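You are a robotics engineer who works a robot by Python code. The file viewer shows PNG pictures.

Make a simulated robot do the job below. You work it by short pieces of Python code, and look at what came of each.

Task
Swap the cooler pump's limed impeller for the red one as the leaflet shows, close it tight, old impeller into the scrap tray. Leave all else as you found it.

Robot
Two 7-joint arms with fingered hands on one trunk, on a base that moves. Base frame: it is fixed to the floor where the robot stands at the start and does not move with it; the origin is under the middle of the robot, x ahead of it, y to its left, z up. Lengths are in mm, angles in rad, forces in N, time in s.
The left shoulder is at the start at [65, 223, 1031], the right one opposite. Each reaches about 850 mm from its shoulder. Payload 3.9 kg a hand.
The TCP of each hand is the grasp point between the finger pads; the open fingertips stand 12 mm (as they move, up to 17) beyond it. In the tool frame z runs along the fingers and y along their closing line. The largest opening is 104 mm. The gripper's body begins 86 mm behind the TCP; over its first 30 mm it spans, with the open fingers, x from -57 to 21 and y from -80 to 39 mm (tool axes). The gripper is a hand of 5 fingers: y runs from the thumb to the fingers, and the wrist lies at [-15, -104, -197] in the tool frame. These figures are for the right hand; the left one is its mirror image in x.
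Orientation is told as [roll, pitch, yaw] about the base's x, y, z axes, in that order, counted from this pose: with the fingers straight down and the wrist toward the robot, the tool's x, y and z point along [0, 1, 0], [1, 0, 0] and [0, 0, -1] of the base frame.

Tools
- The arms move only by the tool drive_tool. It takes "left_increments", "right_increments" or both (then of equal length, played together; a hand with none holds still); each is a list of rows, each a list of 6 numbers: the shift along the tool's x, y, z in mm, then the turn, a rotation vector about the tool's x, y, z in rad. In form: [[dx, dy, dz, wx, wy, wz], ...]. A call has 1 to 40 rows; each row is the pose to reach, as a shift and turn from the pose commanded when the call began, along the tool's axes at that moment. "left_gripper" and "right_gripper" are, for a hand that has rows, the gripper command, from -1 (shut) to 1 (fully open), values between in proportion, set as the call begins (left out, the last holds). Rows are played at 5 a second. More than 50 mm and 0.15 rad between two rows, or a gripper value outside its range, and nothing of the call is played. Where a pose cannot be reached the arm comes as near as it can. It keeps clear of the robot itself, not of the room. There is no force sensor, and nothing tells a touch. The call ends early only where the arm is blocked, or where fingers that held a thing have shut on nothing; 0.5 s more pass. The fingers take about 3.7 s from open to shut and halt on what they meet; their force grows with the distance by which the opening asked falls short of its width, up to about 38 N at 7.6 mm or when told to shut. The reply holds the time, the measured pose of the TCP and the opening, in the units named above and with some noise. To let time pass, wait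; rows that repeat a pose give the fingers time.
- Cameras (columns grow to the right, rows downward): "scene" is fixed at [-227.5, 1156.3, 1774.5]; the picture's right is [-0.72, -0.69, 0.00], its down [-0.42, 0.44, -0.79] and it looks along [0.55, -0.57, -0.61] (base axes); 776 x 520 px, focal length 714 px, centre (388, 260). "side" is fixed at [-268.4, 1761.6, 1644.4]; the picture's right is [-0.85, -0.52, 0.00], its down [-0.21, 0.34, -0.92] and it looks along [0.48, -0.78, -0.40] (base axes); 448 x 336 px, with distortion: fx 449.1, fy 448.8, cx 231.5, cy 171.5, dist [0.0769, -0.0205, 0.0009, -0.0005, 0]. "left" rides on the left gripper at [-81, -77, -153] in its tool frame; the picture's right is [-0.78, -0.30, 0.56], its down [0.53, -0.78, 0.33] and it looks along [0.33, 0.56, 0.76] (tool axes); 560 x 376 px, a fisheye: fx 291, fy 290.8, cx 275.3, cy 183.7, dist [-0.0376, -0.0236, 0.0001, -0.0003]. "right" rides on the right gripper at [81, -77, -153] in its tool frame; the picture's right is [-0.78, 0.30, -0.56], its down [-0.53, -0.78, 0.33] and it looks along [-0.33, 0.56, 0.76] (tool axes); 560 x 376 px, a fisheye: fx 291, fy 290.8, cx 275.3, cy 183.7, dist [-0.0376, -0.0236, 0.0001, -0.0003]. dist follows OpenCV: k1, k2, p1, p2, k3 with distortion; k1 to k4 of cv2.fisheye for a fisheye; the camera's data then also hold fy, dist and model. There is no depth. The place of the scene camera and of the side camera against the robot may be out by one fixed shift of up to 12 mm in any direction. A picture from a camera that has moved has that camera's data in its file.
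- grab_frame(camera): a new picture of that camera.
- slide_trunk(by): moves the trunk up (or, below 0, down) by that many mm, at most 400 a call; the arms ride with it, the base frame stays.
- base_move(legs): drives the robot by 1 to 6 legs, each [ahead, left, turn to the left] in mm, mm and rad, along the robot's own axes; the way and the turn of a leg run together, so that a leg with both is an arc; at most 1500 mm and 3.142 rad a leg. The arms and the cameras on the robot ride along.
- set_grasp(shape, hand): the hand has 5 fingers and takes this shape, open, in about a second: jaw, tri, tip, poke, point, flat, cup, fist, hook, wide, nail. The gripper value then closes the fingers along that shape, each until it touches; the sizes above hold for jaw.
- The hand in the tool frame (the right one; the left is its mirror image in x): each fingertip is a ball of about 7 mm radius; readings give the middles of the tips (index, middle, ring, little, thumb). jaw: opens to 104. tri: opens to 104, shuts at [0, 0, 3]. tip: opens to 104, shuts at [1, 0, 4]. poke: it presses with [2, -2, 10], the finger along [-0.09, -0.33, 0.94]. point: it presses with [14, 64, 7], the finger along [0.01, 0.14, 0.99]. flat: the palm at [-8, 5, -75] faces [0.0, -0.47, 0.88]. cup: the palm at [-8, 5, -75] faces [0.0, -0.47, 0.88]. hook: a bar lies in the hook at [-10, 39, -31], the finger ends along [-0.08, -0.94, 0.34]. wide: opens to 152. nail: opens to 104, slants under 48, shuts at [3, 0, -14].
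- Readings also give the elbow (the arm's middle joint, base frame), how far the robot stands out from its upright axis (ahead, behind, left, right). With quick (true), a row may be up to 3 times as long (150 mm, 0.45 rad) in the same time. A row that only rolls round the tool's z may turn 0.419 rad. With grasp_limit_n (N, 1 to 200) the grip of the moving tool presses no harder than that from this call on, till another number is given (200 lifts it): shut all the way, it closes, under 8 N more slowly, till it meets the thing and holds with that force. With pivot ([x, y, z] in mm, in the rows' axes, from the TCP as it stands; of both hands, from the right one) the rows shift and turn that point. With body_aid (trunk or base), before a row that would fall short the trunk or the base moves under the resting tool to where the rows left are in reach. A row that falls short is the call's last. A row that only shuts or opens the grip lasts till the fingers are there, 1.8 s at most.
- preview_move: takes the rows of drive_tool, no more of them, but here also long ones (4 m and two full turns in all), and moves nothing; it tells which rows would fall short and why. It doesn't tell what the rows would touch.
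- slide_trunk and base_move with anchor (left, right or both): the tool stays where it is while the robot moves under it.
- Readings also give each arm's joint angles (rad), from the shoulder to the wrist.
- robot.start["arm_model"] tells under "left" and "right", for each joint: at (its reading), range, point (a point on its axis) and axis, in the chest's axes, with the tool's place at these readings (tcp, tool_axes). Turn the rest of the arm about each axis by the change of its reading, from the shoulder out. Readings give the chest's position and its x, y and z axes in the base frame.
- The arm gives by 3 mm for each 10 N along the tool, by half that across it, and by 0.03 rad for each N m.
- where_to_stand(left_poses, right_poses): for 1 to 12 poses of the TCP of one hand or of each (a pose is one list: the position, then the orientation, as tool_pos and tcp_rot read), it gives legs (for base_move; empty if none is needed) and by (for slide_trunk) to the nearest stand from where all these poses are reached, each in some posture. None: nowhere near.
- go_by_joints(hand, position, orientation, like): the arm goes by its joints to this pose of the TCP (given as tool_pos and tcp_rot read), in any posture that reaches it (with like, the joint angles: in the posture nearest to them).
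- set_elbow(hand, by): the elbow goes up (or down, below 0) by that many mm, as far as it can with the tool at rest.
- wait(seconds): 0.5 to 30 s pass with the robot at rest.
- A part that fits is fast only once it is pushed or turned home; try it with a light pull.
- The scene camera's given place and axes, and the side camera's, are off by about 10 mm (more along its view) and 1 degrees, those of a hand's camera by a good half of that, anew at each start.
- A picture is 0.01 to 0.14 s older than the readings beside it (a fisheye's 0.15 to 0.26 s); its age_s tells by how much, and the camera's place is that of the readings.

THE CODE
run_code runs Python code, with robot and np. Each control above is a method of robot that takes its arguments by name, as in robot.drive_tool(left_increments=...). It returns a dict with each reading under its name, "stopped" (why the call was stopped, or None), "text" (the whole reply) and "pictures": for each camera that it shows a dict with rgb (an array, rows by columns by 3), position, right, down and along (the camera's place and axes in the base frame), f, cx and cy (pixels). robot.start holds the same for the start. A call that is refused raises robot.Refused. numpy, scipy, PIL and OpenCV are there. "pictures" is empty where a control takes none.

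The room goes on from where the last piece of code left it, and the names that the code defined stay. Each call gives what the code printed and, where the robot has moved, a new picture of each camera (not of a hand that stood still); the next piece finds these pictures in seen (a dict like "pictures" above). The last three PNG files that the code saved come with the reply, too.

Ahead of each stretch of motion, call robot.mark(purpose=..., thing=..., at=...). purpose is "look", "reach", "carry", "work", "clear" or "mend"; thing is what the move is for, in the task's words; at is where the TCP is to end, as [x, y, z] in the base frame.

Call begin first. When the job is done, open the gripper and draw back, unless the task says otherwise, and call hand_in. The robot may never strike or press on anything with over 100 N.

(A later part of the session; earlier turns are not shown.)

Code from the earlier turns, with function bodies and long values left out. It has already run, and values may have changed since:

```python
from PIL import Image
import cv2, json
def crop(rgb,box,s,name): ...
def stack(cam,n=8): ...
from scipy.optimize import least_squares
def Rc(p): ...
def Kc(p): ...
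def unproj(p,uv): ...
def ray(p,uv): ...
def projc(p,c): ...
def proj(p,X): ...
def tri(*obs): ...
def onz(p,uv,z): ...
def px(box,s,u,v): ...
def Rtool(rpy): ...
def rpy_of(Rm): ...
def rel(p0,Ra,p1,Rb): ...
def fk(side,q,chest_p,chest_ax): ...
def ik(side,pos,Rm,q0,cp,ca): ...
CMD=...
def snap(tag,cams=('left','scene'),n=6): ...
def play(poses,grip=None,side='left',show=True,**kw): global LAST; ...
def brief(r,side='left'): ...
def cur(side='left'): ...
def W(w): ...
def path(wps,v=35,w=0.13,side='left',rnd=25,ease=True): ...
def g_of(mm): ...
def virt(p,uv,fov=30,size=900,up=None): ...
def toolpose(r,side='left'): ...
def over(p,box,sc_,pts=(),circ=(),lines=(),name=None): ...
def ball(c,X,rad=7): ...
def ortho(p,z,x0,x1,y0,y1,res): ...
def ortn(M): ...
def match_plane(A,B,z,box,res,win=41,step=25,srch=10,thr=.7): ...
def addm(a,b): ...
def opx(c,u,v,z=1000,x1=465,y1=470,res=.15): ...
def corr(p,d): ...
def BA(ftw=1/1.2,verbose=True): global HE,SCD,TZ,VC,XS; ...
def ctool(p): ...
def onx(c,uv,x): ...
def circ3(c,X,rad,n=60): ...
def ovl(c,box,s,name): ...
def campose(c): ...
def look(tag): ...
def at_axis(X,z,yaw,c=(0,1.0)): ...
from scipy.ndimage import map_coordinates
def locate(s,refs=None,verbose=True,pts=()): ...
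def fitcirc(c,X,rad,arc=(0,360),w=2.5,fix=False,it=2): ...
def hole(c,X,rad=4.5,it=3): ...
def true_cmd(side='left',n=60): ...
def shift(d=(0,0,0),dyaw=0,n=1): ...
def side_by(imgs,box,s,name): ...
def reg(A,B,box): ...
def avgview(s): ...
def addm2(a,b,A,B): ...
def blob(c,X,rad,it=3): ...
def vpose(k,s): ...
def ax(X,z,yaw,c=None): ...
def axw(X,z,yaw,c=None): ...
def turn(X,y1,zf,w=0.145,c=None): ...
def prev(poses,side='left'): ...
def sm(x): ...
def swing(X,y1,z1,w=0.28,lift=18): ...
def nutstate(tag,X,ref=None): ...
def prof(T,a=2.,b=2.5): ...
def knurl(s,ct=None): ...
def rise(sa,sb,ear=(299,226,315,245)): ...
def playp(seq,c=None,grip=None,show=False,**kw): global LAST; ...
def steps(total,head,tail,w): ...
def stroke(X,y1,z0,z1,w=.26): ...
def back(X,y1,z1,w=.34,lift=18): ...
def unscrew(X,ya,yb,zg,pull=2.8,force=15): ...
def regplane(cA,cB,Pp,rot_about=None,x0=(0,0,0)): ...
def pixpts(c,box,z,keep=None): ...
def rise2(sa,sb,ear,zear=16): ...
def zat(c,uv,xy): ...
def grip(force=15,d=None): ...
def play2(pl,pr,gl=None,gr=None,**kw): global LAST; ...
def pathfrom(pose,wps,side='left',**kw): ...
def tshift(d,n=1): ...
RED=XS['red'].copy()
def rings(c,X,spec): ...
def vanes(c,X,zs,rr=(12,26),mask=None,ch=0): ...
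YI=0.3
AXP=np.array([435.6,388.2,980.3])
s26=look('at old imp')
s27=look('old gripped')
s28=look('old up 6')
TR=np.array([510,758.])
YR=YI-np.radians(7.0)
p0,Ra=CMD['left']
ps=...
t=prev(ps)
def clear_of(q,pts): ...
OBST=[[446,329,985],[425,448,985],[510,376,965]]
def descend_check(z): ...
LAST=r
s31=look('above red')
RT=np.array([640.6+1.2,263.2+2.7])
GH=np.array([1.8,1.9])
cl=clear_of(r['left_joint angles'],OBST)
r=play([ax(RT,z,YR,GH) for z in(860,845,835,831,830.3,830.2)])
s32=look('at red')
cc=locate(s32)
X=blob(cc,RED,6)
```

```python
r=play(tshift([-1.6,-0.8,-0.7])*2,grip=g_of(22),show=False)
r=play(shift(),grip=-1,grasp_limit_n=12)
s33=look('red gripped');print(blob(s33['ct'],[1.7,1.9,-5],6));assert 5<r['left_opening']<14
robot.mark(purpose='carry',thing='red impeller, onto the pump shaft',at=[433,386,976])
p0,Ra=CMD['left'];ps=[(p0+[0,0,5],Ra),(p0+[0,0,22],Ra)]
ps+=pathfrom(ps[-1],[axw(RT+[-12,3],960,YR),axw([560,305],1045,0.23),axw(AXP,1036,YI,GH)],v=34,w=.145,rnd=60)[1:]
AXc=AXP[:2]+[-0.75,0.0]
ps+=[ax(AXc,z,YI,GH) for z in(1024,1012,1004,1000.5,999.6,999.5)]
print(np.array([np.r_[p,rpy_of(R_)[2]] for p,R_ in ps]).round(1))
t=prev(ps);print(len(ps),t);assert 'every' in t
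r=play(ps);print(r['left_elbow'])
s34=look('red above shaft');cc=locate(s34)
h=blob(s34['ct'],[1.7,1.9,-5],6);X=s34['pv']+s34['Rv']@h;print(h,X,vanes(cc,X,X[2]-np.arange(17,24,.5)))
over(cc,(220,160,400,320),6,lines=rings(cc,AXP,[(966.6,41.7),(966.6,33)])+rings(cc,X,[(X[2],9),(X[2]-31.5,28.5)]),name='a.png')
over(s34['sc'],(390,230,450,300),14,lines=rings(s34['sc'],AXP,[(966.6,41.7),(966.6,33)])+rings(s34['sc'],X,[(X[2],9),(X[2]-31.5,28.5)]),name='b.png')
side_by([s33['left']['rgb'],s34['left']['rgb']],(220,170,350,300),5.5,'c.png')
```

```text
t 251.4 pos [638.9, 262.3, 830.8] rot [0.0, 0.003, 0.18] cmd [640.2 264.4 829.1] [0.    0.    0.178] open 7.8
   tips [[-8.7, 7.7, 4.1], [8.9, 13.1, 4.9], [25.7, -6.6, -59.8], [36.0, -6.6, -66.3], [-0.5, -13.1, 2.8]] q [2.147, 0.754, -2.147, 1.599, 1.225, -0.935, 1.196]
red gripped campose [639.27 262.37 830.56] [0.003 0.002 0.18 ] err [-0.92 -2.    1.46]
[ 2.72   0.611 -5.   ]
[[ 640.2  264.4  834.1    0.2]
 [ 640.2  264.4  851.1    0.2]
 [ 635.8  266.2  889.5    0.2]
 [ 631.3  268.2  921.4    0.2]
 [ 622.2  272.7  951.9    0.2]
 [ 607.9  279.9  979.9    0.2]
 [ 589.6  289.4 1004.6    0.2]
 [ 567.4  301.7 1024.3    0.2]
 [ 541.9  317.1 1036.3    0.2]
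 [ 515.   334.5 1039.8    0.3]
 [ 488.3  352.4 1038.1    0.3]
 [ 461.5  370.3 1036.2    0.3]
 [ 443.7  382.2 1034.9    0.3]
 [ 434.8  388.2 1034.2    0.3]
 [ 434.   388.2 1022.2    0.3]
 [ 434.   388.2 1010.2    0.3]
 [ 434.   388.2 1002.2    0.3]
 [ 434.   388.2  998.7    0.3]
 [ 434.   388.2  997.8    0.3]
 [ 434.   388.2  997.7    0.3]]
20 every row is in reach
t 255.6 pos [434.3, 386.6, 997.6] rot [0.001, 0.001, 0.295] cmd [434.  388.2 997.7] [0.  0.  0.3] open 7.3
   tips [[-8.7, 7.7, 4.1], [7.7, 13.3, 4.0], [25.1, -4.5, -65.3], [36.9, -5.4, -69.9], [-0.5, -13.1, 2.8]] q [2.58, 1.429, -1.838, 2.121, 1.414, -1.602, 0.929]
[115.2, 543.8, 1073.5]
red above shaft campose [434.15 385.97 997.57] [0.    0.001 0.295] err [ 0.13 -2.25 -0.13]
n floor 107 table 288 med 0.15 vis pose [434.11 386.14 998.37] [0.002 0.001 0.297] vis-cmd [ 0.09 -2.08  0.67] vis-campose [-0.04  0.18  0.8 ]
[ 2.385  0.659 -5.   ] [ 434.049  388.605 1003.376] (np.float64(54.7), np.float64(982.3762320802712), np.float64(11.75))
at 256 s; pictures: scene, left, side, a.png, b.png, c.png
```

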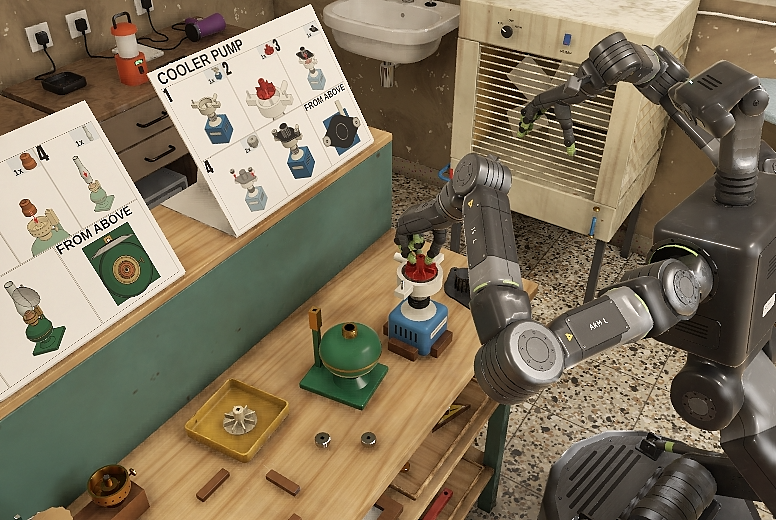

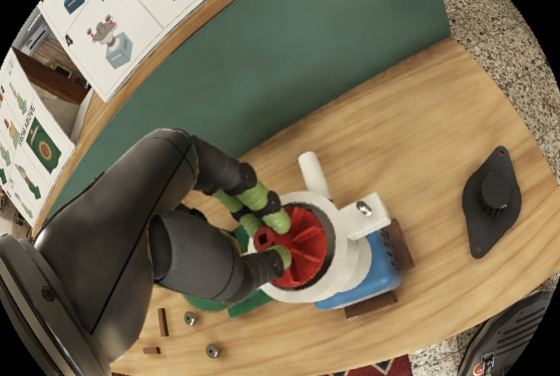

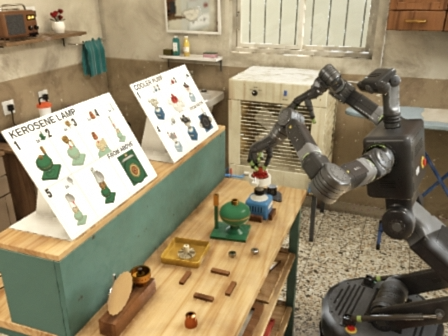

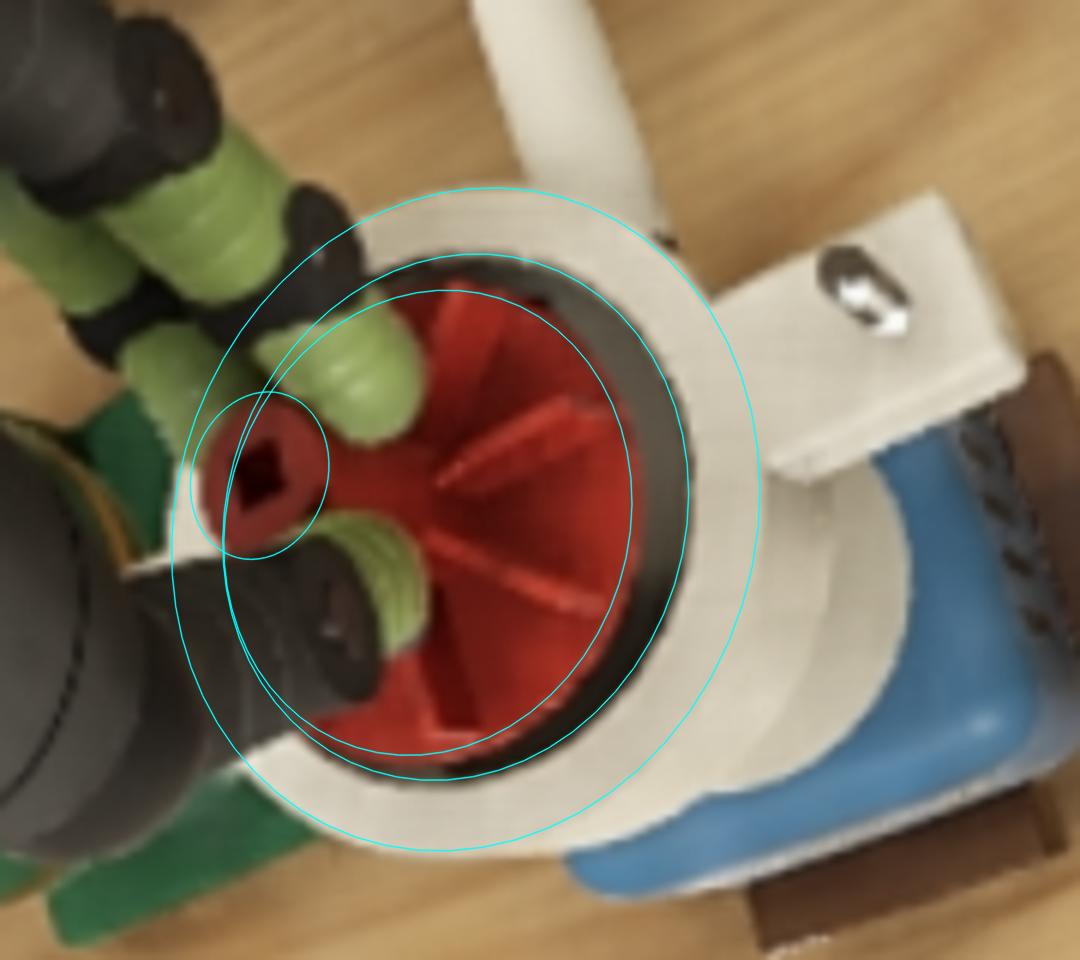

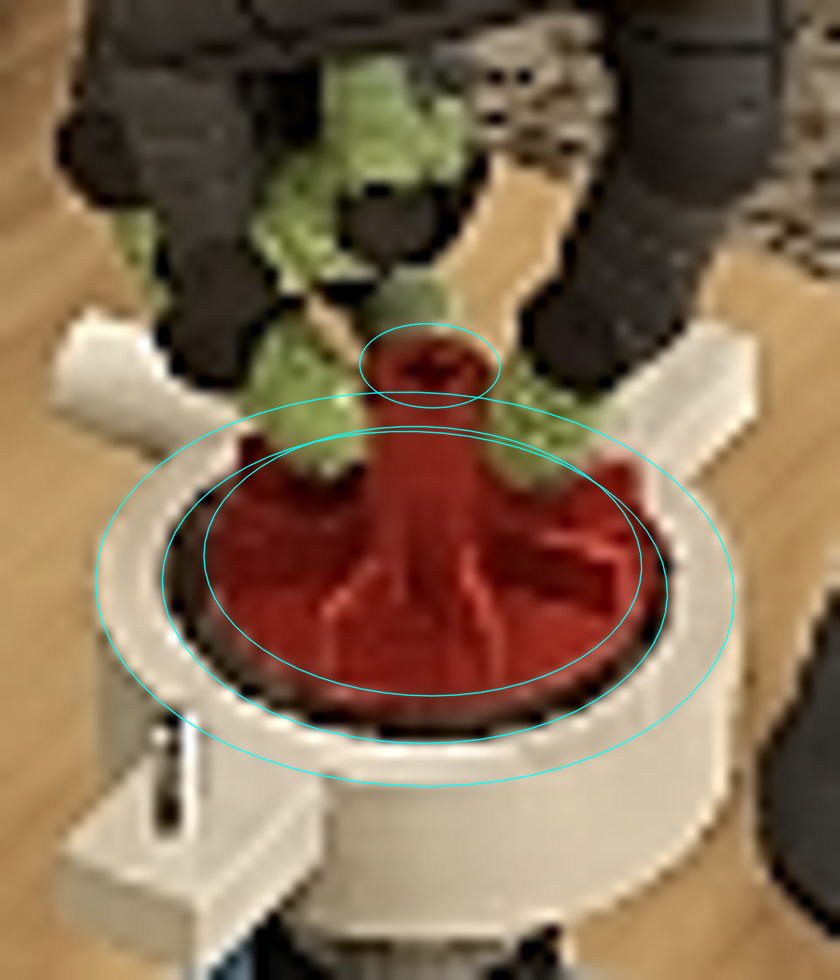

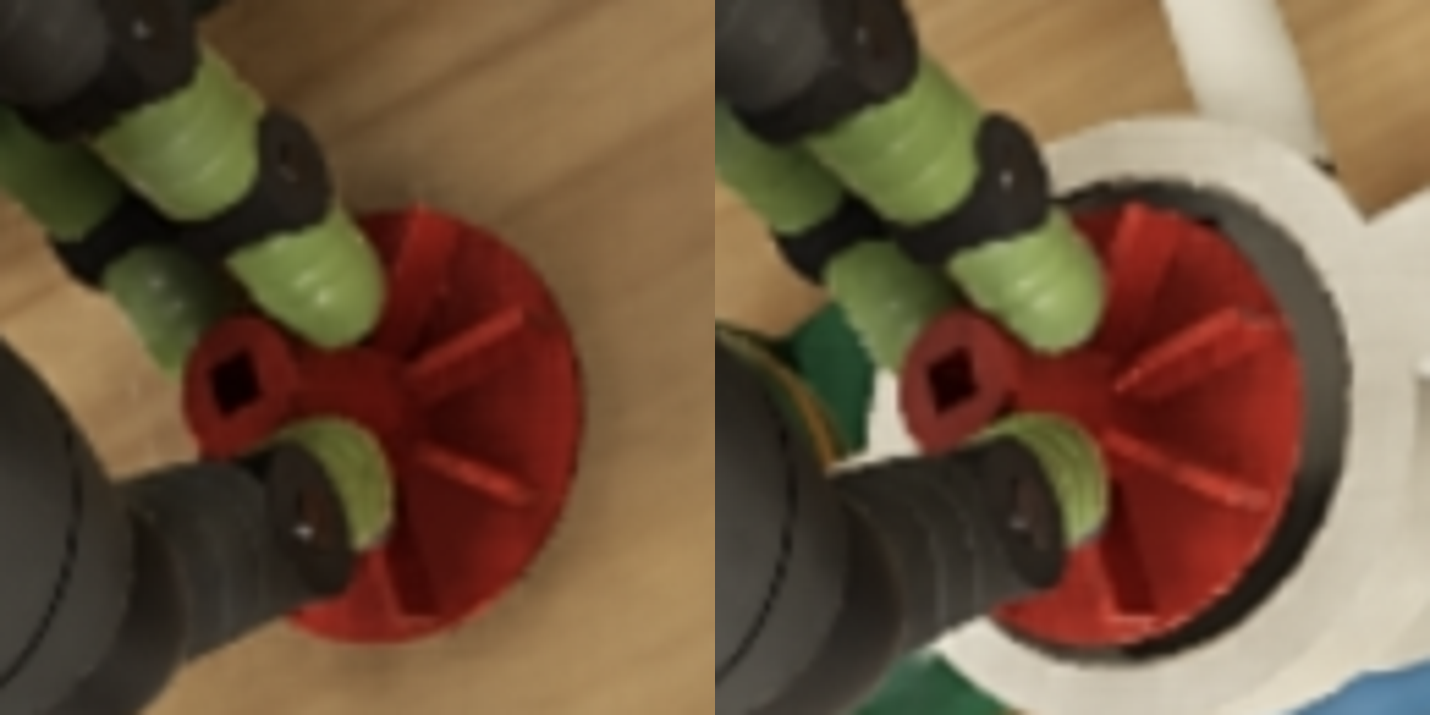

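```python
def edgepx(c,X,rad,arc,w=2.5,feat=lambda v:v.mean(-1),sign=-1,n=60):
    img=c['rgb'].astype(float);t=np.radians(np.linspace(*arc,n));rr=np.linspace(rad-w,rad+w,81)
    Pp=np.array(X,float)+np.stack([np.outer(np.cos(t),rr),np.outer(np.sin(t),rr),np.zeros((n,81))],-1)
    uv=proj(c,Pp.reshape(-1,3));x0,y0=np.maximum(uv.min(0).astype(int)-6,0);x1,y1=uv.max(0).astype(int)+7
    v=feat(np.stack([map_coordinates(img[y0:y1,x0:x1,k],[uv[:,1]-y0,uv[:,0]-x0],order=3) for k in range(3)],-1)).reshape(n,81)
    g=sign*np.gradient(v,axis=1);k=g.argmax(1);m=(k>1)&(k<79)
    return uv.reshape(n,81,2)[np.arange(n),k][m]
def onzs(c,uv,z):
    D=unproj(c,uv)@Rc(c).T;return c['position']+D*((z-c['position'][2])/D[:,2])[:,None]
def fit3(obs,X,rads,zprior=None):
    def f(x):
        res=[np.linalg.norm(onzs(c,uv,x[2])[:,:2]-x[:2],axis=1)-x[3+i] for c,uv,i in obs]
        return np.r_[np.concatenate(res),(x[2]-X[2])*(zprior or 1e-3)]
    o=least_squares(f,np.r_[X,rads],loss='cauchy',f_scale=.3);return o.x.round(2),np.median(abs(o.fun)).round(2)
redf=lambda v:v[...,0]-v[...,1]
def rimfit(s,both=True):
    C=np.r_[AXP[:2],966.6];c=s['cv'];k=s['sc']
    obs=[(c,edgepx(c,C,33.3,(-200,-10),sign=1),0)]
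    if both: obs+=[(k,edgepx(k,C,33.3,(40,230),w=3.5,sign=1),0)]
    return fit3(obs,C,[33.3],None if both else 30)
def discfit(s,zb,both=True):
    C=np.r_[AXP[:2]-[.7,0],zb];c=s['cv'];k=s['sc']
    obs=[(c,edgepx(c,C,29,(-205,-35),feat=redf),0)]
    if both: obs+=[(k,edgepx(k,C,29,(45,220),w=3.5,feat=redf),0)]
    return fit3(obs,C,[29],None if both else 30)
print('rim',rimfit(s34),rimfit(s34,False),'earlier',rimfit(s28),rimfit(s28,False),rimfit(s26,False))
print('disc',discfit(s34,969.4),discfit(s34,969.4,False))
hs=blob(s34['sc'],X,6);print('hub top tri',tri((cc,proj(cc,X)[0]),(s34['sc'],proj(s34['sc'],hs)[0])))
for s in (s26,s27): print('old hub',tri((s['cv'],proj(s['cv'],blob(s['cv'],AXP,6))[0]),(s['sc'],proj(s['sc'],blob(s['sc'],AXP,6))[0])))
a=ortho(s27['cv'],959.8,AXP[0]-36,AXP[0]+36,AXP[1]-36,AXP[1]+36,.12)[:600,:600].copy();b=ortho(cc,X[2]-20.5,AXP[0]-36,AXP[0]+36,AXP[1]-36,AXP[1]+36,.12)[:600,:600].copy()
for im in(a,b):
    for k in range(8):
        t=np.radians(10.3+45*k);cv2.line(im,(300,303),(int(300-280*np.sin(t)),int(303-280*np.cos(t))),(0,255,255),1,cv2.LINE_AA)
Image.fromarray(np.hstack([a,b])).save('a.png')
```

```text
rim (array([435.23, 387.69, 966.86,  33.28]), np.float64(0.19)) (array([435.15, 387.71, 966.6 ,  33.24]), np.float64(0.17)) earlier (array([435.03, 387.76, 966.78,  33.11]), np.float64(0.22)) (array([434.89, 387.89, 966.6 ,  33.2 ]), np.float64(0.15)) (array([434.67, 387.75, 966.6 ,  33.2 ]), np.float64(0.17))
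disc (array([433.44, 388.5 , 970.35,  28.93]), np.float64(0.21)) (array([434.08, 389.46, 969.4 ,  29.47]), np.float64(0.16))
hub top tri (array([ 434.04 ,  388.855, 1002.888]), [0.2, 0.2])
old hub (array([435.389, 388.263, 980.238]), [0.1, 0.1])
old hub (array([434.488, 387.992, 980.55 ]), [0.4, 0.4])
at 256 s; pictures: a.png
```

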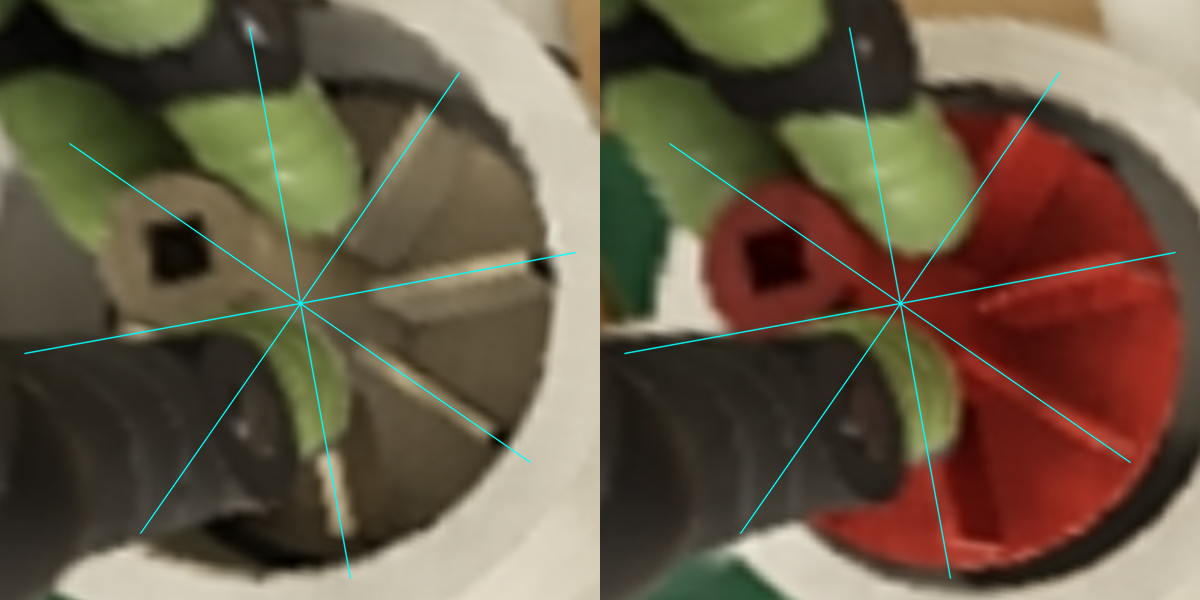

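```python
c=cur();Rn=Rtool([0,0,c[5]-.016])
r=play([(c[:3]+d,Rn) for d in([1.0,-.4,-.5],[1.4,-.6,-1.5],[1.4,-.6,-3],[1.4,-.6,-4.5],[1.4,-.6,-6],[1.4,-.6,-7],[1.4,-.6,-7.05])])
s35=look('red entering');cc=locate(s35)
def hubtop(s,z=-4.5):
    h=blob(s['ct'],[2.2,.9,z],6);X=s['pv']+s['Rv']@h;hs=blob(s['sc'],X,6)
    T=tri((s['cv'],proj(s['cv'],X)[0]),(s['sc'],proj(s['sc'],hs)[0]));print('hub in tool',h,'world',X,'tri',T);return T[0]
X=hubtop(s35);print('rim',rimfit(s35))
side_by([s34['left']['rgb'],s35['left']['rgb']],(220,170,350,300),5.5,'a.png')
side_by([s34['scene']['rgb'],s35['scene']['rgb']],(390,230,450,300),12,'b.png')
```

```text
t 257.1 pos [436.2, 385.8, 992.5] rot [0.001, 0.002, 0.286] cmd [435.4 387.6 990.6] [0.    0.    0.284] open 7.3
   tips [[-8.7, 7.7, 4.1], [7.7, 13.3, 4.0], [25.1, -4.5, -65.3], [36.9, -5.4, -69.9], [-0.5, -13.1, 2.8]] q [2.564, 1.435, -1.843, 2.124, 1.405, -1.581, 0.923]
red entering campose [435.58 386.61 990.98] [0.001 0.002 0.287] err [ 0.17 -1.01  0.33]
n floor 107 table 286 med 0.13 vis pose [435.72 385.32 992.56] [0.001 0.002 0.287] vis-cmd [ 0.3  -2.3   1.91] vis-campose [ 0.13 -1.29  1.58]
hub in tool [ 2.625  1.021 -4.5  ] world [435.961 388.121 997.064] tri (array([435.786, 388.17 , 996.769]), [0.3, 0.3])
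rim (array([435.1 , 387.79, 967.18,  33.4 ]), np.float64(0.24))
at 257 s; pictures: scene, left, side, a.png, b.png
```

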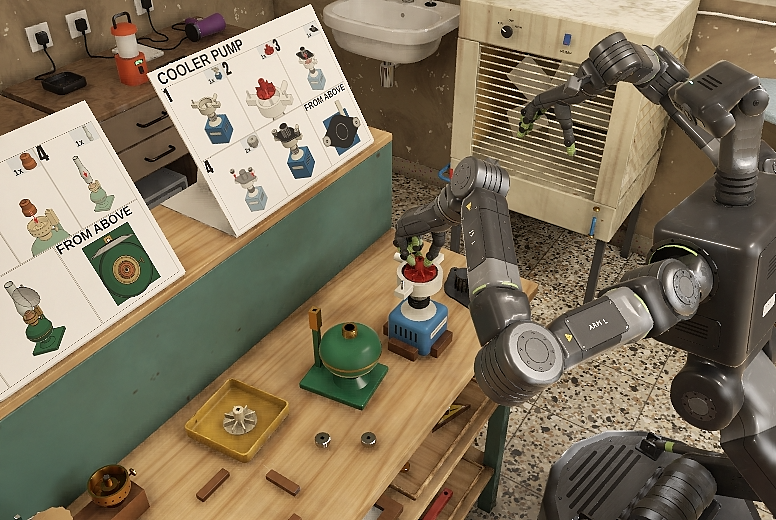

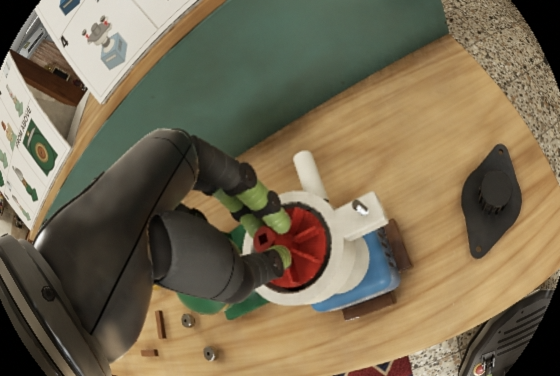

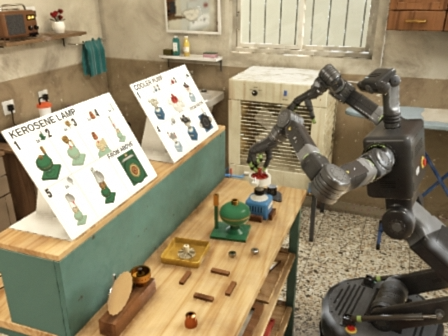

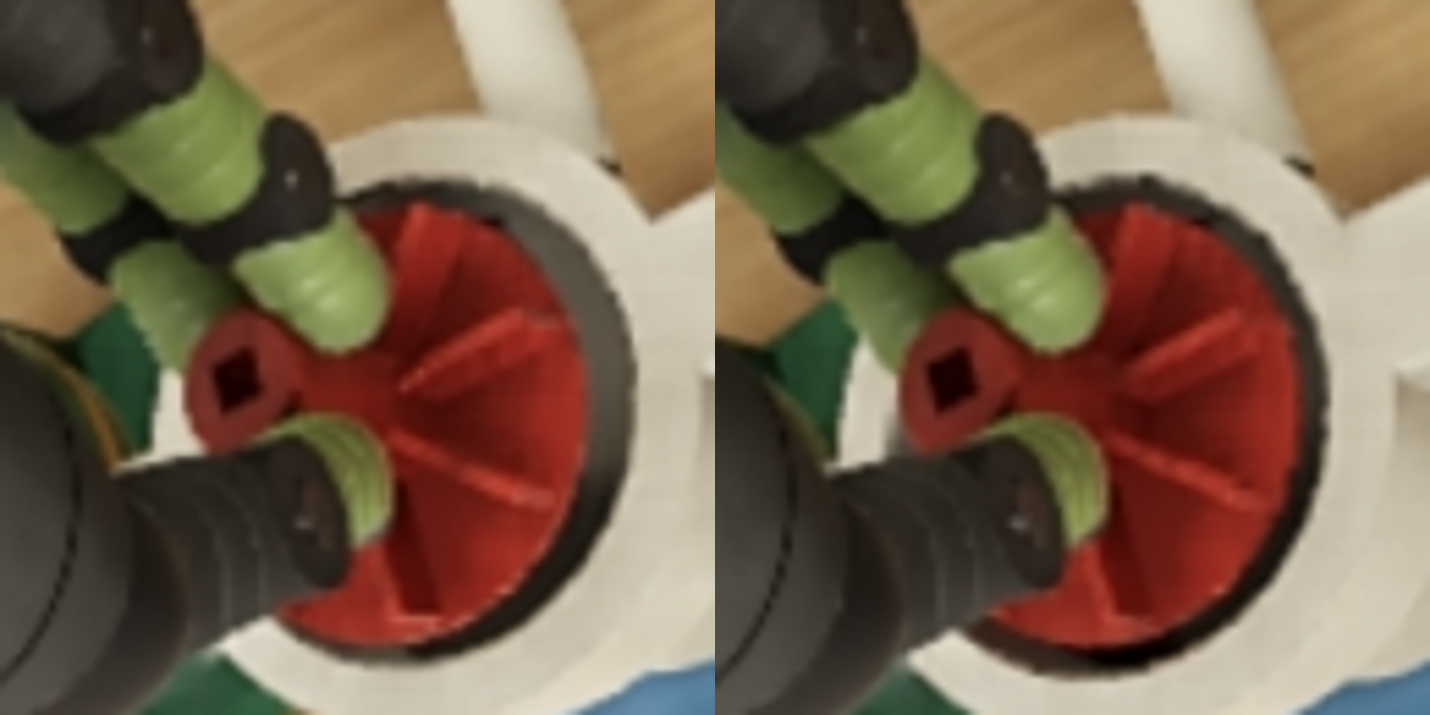

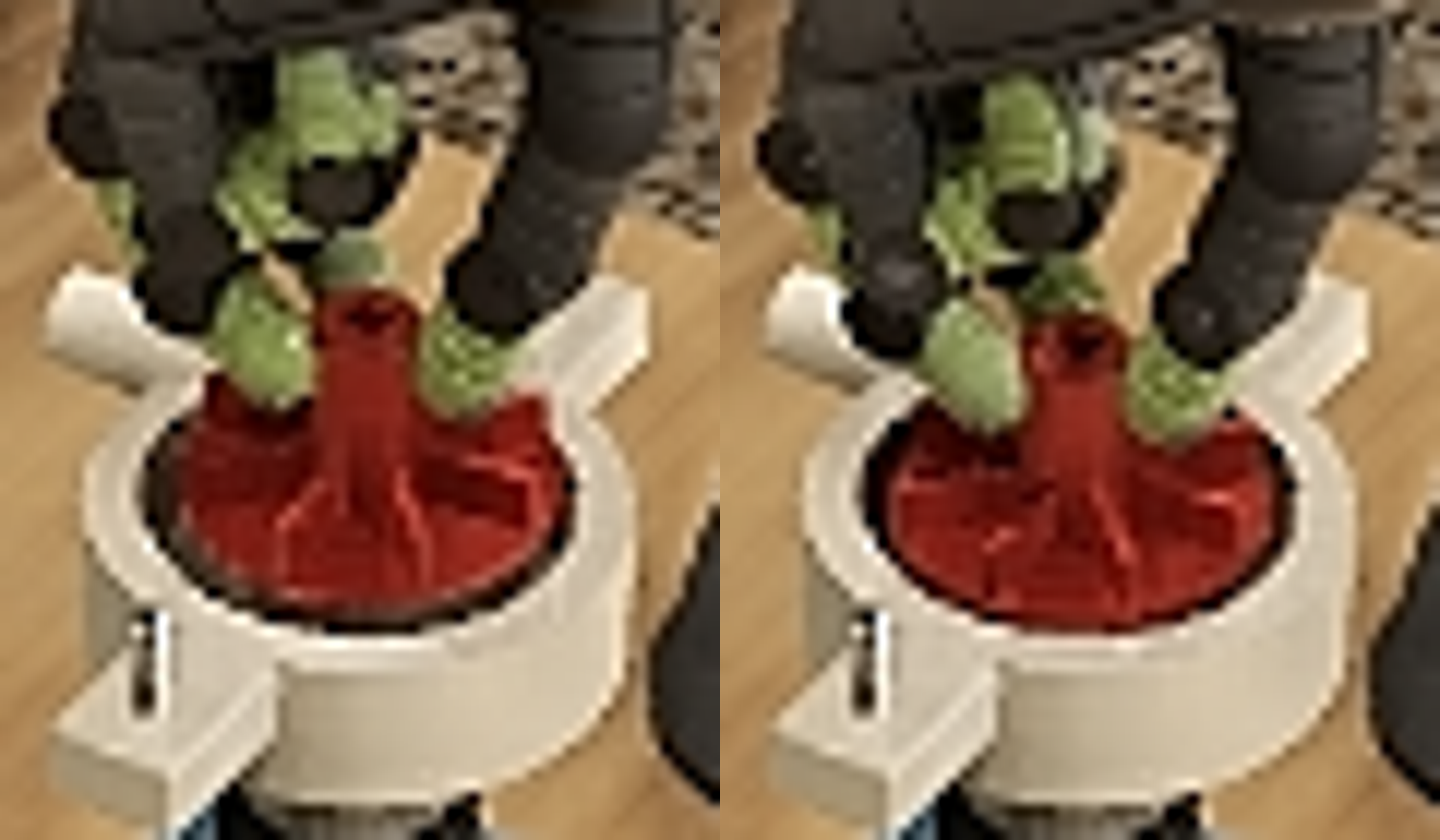

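```python
robot.mark(purpose='work',thing='press the red impeller home on the shaft',at=[435,385,975])
c=cur();Rn=CMD['left'][1]
r=play([(c[:3]+[-.2,0,-z],Rn) for z in(1.5,3.5,5,5.5,5.55)])
s36=look('red sliding');cc=locate(s36);X2=hubtop(s36)
if X[2]-X2[2]>4.3:
    dz=X2[2]-980.3;c=cur()
    r=play([(c[:3]+[0,0,-z],Rn) for z in(2.5,6,dz-2,dz,dz+1.5,dz+3,dz+3.5,dz+3.55)],grip=-1,grasp_limit_n=22)
    s37=look('red pressed');cc=locate(s37);X3=hubtop(s37)
    side_by([s27['left']['rgb'],s37['left']['rgb']],(220,170,350,300),5.5,'a.png')
    side_by([s27['scene']['rgb'],s37['scene']['rgb']],(390,230,450,300),12,'b.png')
else:
    side_by([s35['left']['rgb'],s36['left']['rgb']],(220,170,350,300),5.5,'a.png')
    side_by([s35['scene']['rgb'],s36['scene']['rgb']],(390,230,450,300),12,'b.png')
```

```text
t 258.2 pos [435.2, 386.7, 986.7] rot [0.001, 0.002, 0.286] cmd [435.2 387.6 985.1] [0.    0.    0.284] open 7.3
   tips [[-8.7, 7.7, 4.1], [7.7, 13.3, 4.0], [25.1, -4.5, -65.3], [36.9, -5.4, -69.9], [-0.5, -13.1, 2.8]] q [2.553, 1.445, -1.847, 2.138, 1.393, -1.574, 0.929]
red sliding campose [435.14 386.22 987.11] [0.002 0.001 0.287] err [-0.07 -1.39  2.01]
n floor 110 table 277 med 0.13 vis pose [435.03 385.49 986.37] [0.002 0.    0.287] vis-cmd [-0.19 -2.13  1.27] vis-campose [-0.11 -0.73 -0.75]
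hub in tool [ 2.676  0.924 -4.5  ] world [435.159 388.311 990.869] tri (array([435.011, 388.117, 991.074]), [0.1, 0.1])
t 260.1 pos [435.9, 386.1, 975.4] rot [-0.002, -0.004, 0.284] cmd [435.2 387.6 970.8] [0.    0.    0.284] open 6.5
   tips [[-7.5, 8.4, 4.3], [8.1, 11.3, 3.8], [25.1, -4.5, -65.3], [36.9, -5.4, -69.9], [-2.3, -12.0, 2.6]] q [2.529, 1.463, -1.854, 2.155, 1.368, -1.548, 0.935]
red pressed campose [436.42 386.03 974.45] [-0.001 -0.005  0.284] err [ 1.21 -1.59  3.68]
n floor 99 table 270 med 0.15 vis pose [435.33 385.26 974.77] [ 0.001 -0.003  0.286] vis-cmd [ 0.11 -2.36  3.99] vis-campose [-1.09 -0.77  0.32]
hub in tool [ 3.205  1.105 -4.5  ] world [435.478 388.641 979.275] tri (array([435.102, 387.795, 980.475]), [0.0, 0.0])
at 260 s; pictures: scene, left, side, a.png, b.png
```

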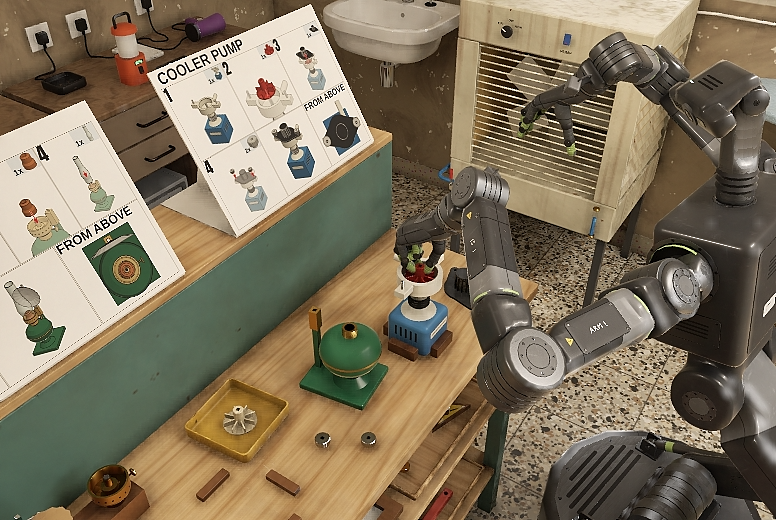

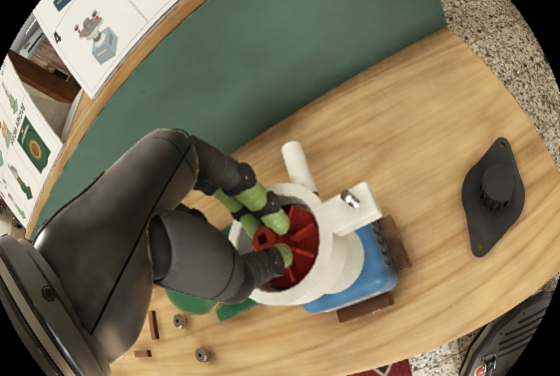

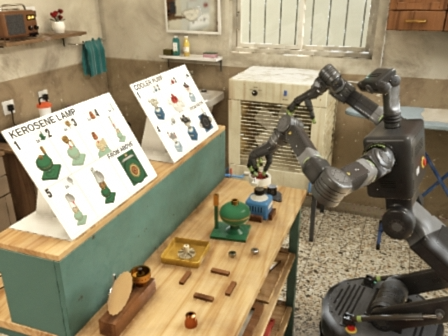

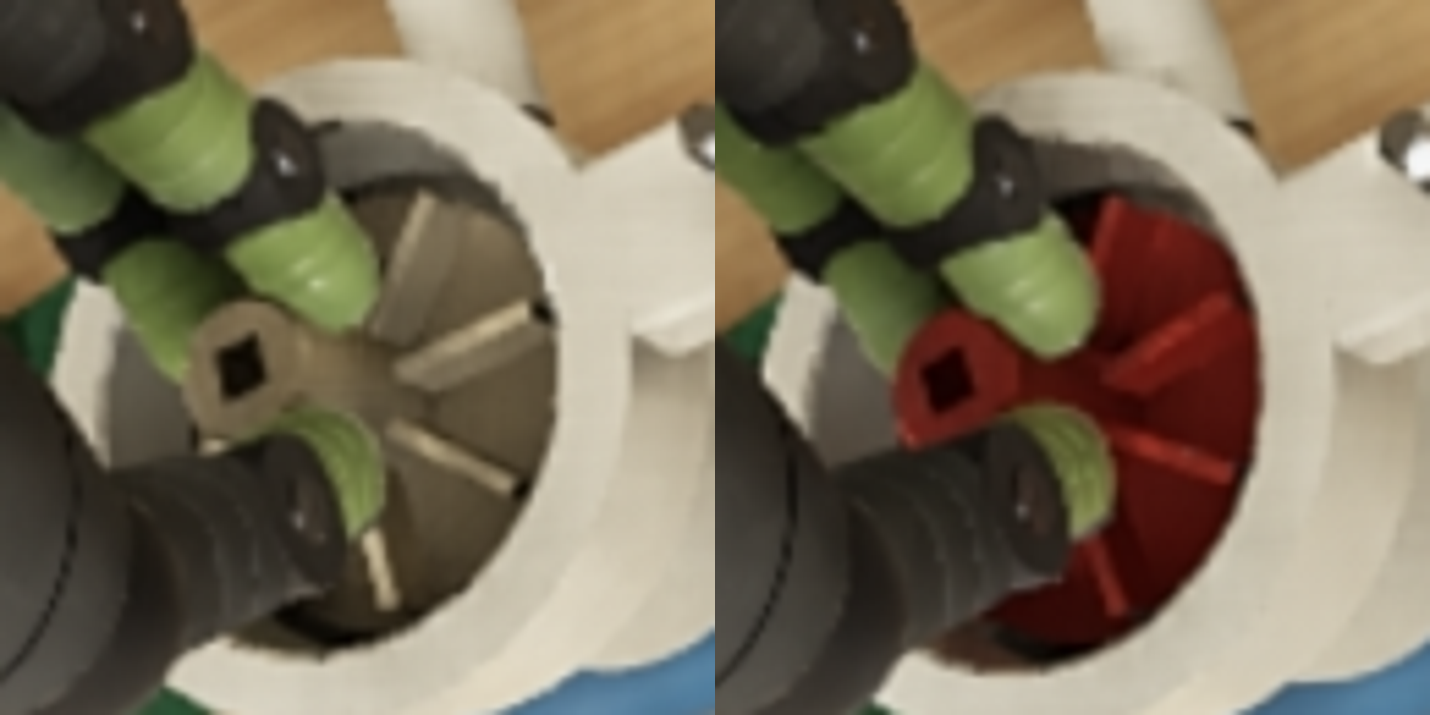

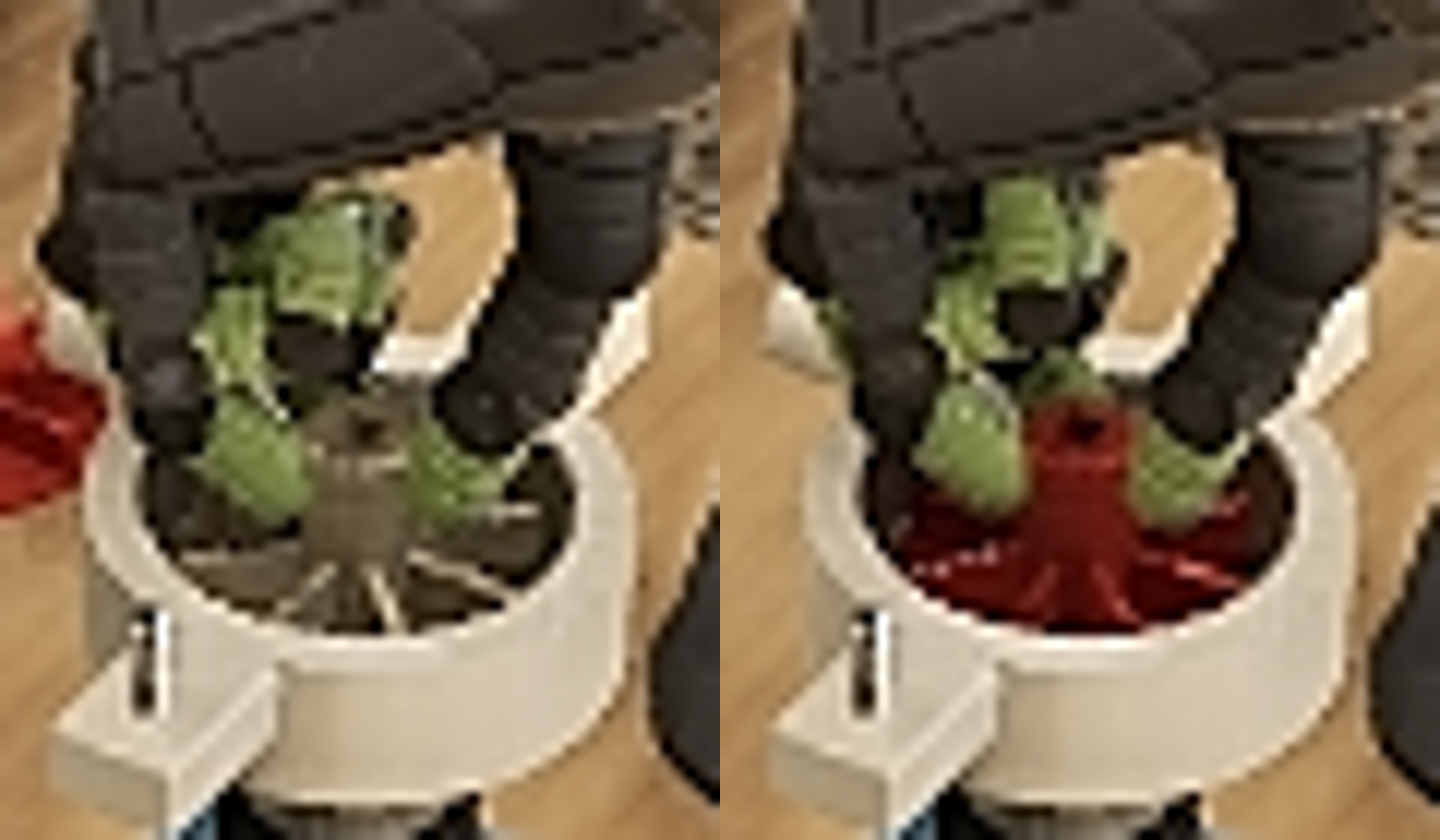

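```python
c=cur();r=play([(c[:3]+[0,0,z],Rn) for z in(2,3.5,4.5,4.6,4.62)])
s38=look('red light pull');cc=locate(s38);X4=hubtop(s38)
side_by([s37['left']['rgb'],s38['left']['rgb']],(220,170,350,300),5.5,'a.png')
side_by([s37['scene']['rgb'],s38['scene']['rgb']],(390,230,450,300),12,'b.png')
```

```text
t 261.4 pos [435.4, 384.8, 976.6] rot [0.001, 0.001, 0.284] cmd [435.2 387.6 975.4] [0.    0.    0.284] open 5.4
   tips [[-7.5, 8.4, 4.3], [7.8, 13.2, 3.9], [25.1, -4.5, -65.3], [36.9, -5.4, -69.9], [-0.4, -12.4, 2.5]] q [2.529, 1.459, -1.85, 2.154, 1.374, -1.555, 0.935]
red light pull campose [435.98 384.8  975.87] [0.002 0.001 0.287] err [ 0.76 -2.82  0.48]
n floor 103 table 284 med 0.14 vis pose [435.15 385.1  975.76] [0.001 0.001 0.286] vis-cmd [-0.07 -2.52  0.36] vis-campose [-0.83  0.3  -0.11]
hub in tool [ 2.968  0.949 -4.5  ] world [435.228 388.209 980.26 ] tri (array([434.959, 387.809, 980.727]), [0.1, 0.1])
at 261 s; pictures: scene, side, a.png, b.png
```

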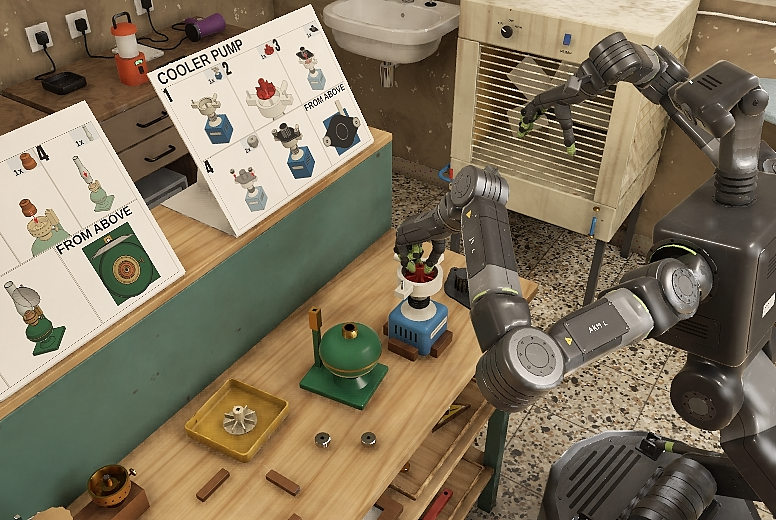

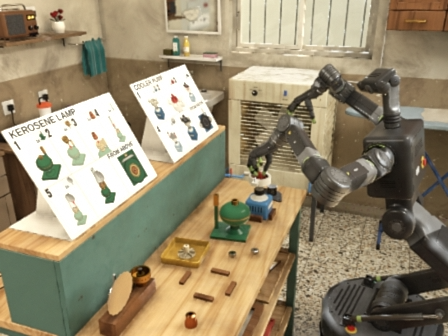

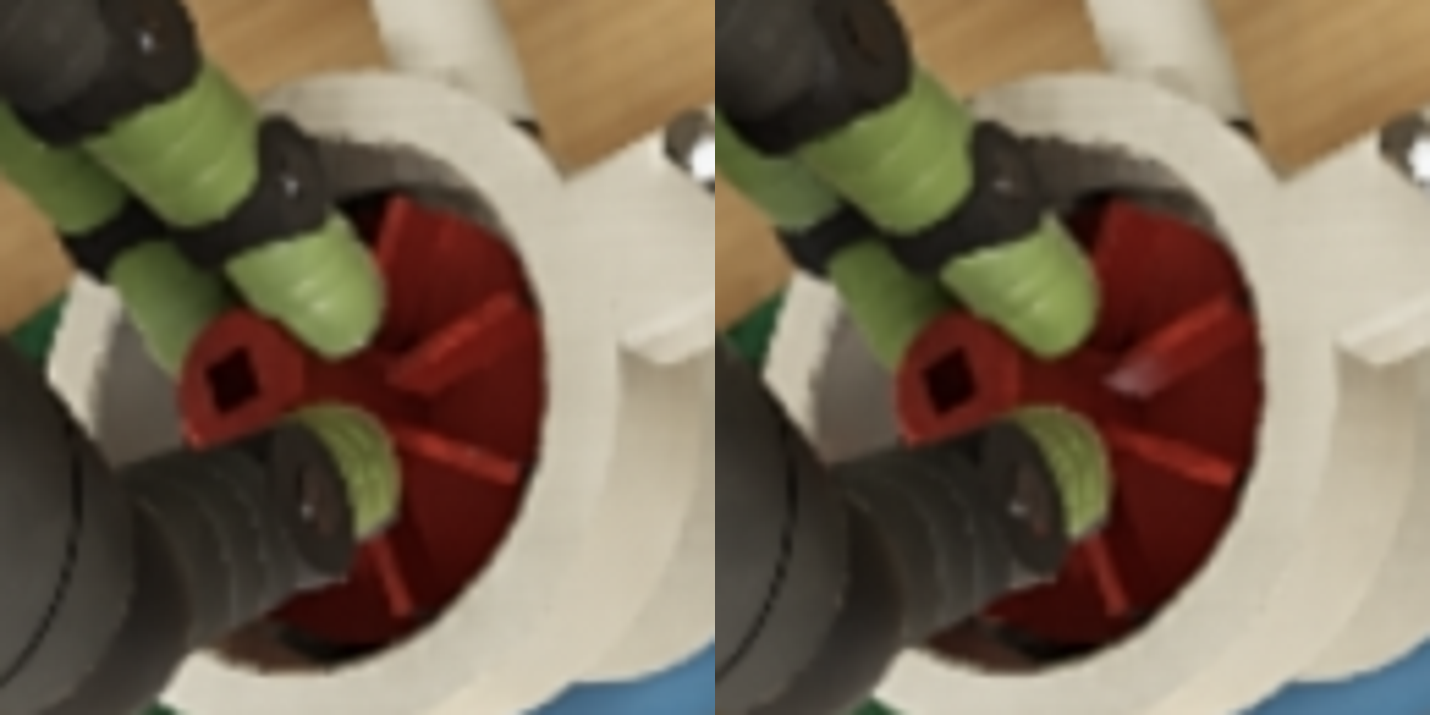

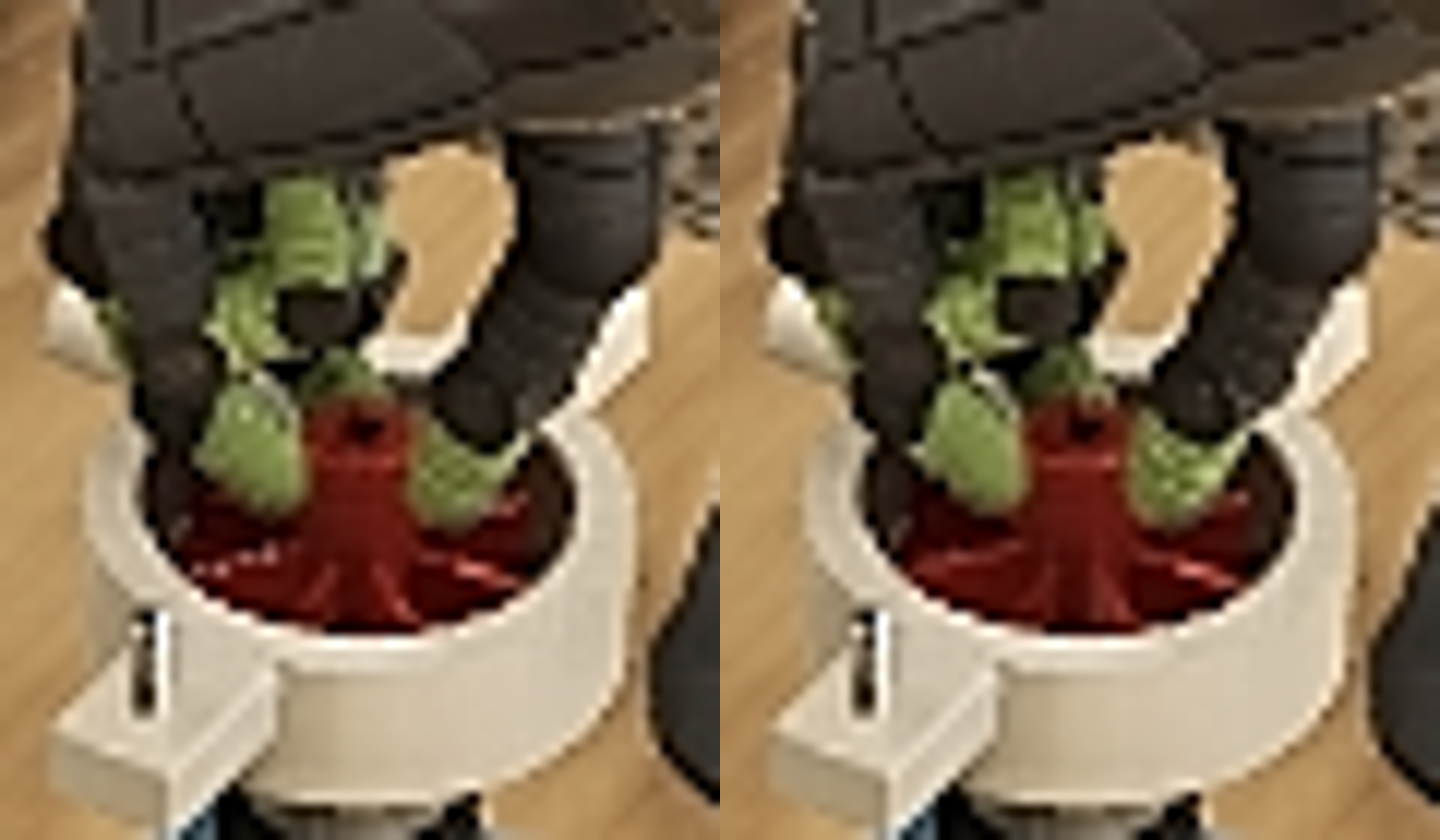

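```python
c=cur();r=play([(c[:3]+[0,0,z],Rn) for z in(.6,1.0,1.02)])
s39=look('red light pull 2');cc=locate(s39);X5=hubtop(s39)
print([reg(s37['scene']['rgb'],s['scene']['rgb'],(416,262,425,270))[0] for s in(s38,s39)])
```

```text
t 262.4 pos [434.9, 387.5, 978.1] rot [0.001, 0.001, 0.286] cmd [435.2 387.6 976.4] [0.    0.    0.284] open 6.8
   tips [[-7.5, 8.4, 4.3], [9.6, 11.3, 3.7], [25.1, -4.1, -66.2], [36.8, -5.0, -71.1], [-0.4, -12.4, 2.5]] q [2.529, 1.457, -1.847, 2.152, 1.375, -1.557, 0.934]
red light pull 2 campose [435.81 385.74 976.88] [ 0.001 -0.     0.286] err [ 0.59 -1.88  0.47]
n floor 103 table 275 med 0.15 vis pose [434.53 384.82 976.77] [0.001 0.003 0.286] vis-cmd [-0.68 -2.8   0.35] vis-campose [-1.28 -0.92 -0.12]
hub in tool [ 3.902  1.796 -4.5  ] world [435.169 389.072 981.263] tri (array([435.242, 388.778, 981.904]), [0.3, 0.3])
[array([-0.12,  0.1 ]), array([ 0.07, -0.37])]
at 262 s; pictures: scene, side
```

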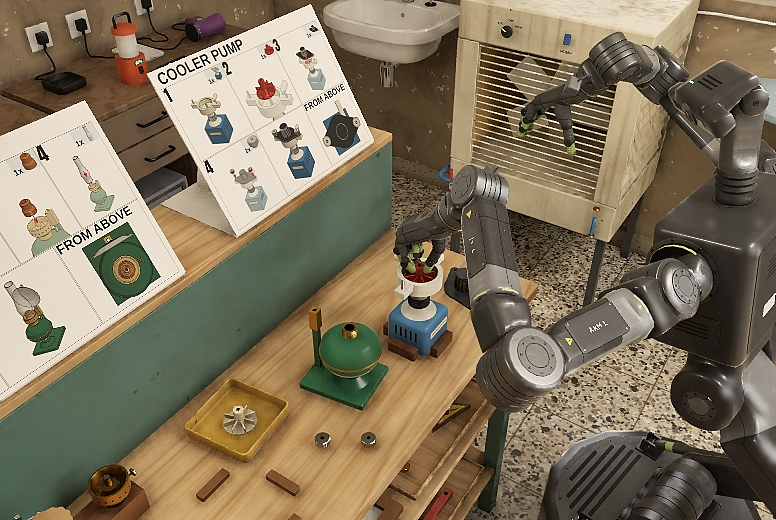

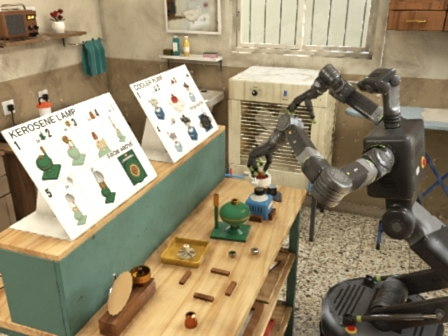

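```python
side_by([s['left']['rgb'] for s in(s36,s37,s38,s39)],(240,195,335,295),4.2,'a.png')
side_by([s['scene']['rgb'] for s in(s36,s37,s38,s39)],(398,245,444,292),8.5,'b.png')
for s in (s34,s35,s36,s37,s38,s39):
    h=blob(s['ct'],[2.5,1,-5],6)
    print(s['tag'],h,reg(s36['left']['rgb'],s['left']['rgb'],(255,230,272,248))[0],'vanes',reg(s36['left']['rgb'],s['left']['rgb'],(294,225,316,262))[0],vanes(s['cv'],[435.1,387.8],s['pv'][2]+5-np.arange(18,24,.5),mask=[4,5,6,7]))
for s in (s26,s27,s28): print(s['tag'],vanes(s['cv'],[435.1,387.8],s['pv'][2]+4-np.arange(18,24,.5),mask=[4,5,6,7]),reg(s27['left']['rgb'],s['left']['rgb'],(255,230,272,248))[0],reg(s27['left']['rgb'],s['left']['rgb'],(294,225,312,262))[0])
```

```text
red above shaft [ 2.385  0.659 -5.   ] [0.05 0.02] vanes [0.2  0.24] (np.float64(64.4), np.float64(983.3716738954622), np.float64(9.0))
red entering [ 2.331  0.764 -5.   ] [ 0.06 -0.11] vanes [0.07 0.31] (np.float64(72.5), np.float64(977.0619553393626), np.float64(12.5))
red sliding [ 2.381  0.668 -5.   ] [-0.  0.] vanes [0. 0.] (np.float64(75.9), np.float64(970.8653562001878), np.float64(11.5))
red pressed [ 2.911  0.848 -5.   ] [-0.7  0.1] vanes [-1.3  -2.29] (np.float64(79.6), np.float64(959.7696954955578), np.float64(16.25))
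red light pull [ 2.673  0.692 -5.   ] [-0.34  0.15] vanes [-0.96 -1.95] (np.float64(67.7), np.float64(959.7592251978463), np.float64(15.5))
red light pull 2 [ 3.605  1.537 -5.   ] [-1.83 -0.42] vanes [-2.72 -2.72] (np.float64(74.0), np.float64(962.2653045913228), np.float64(15.5))
at old imp (np.float64(110.4), np.float64(960.0880299392866), np.float64(10.5)) [2.31 1.81] [2.3  1.65]
old gripped (np.float64(110.0), np.float64(960.3486376653459), np.float64(10.25)) [-0.  0.] [-0.  0.]
old up 6 (np.float64(106.1), np.float64(966.2198031472914), np.float64(12.75)) [-0.69  0.66] [ 0.01 -1.33]
at 262 s; pictures: a.png, b.png
```

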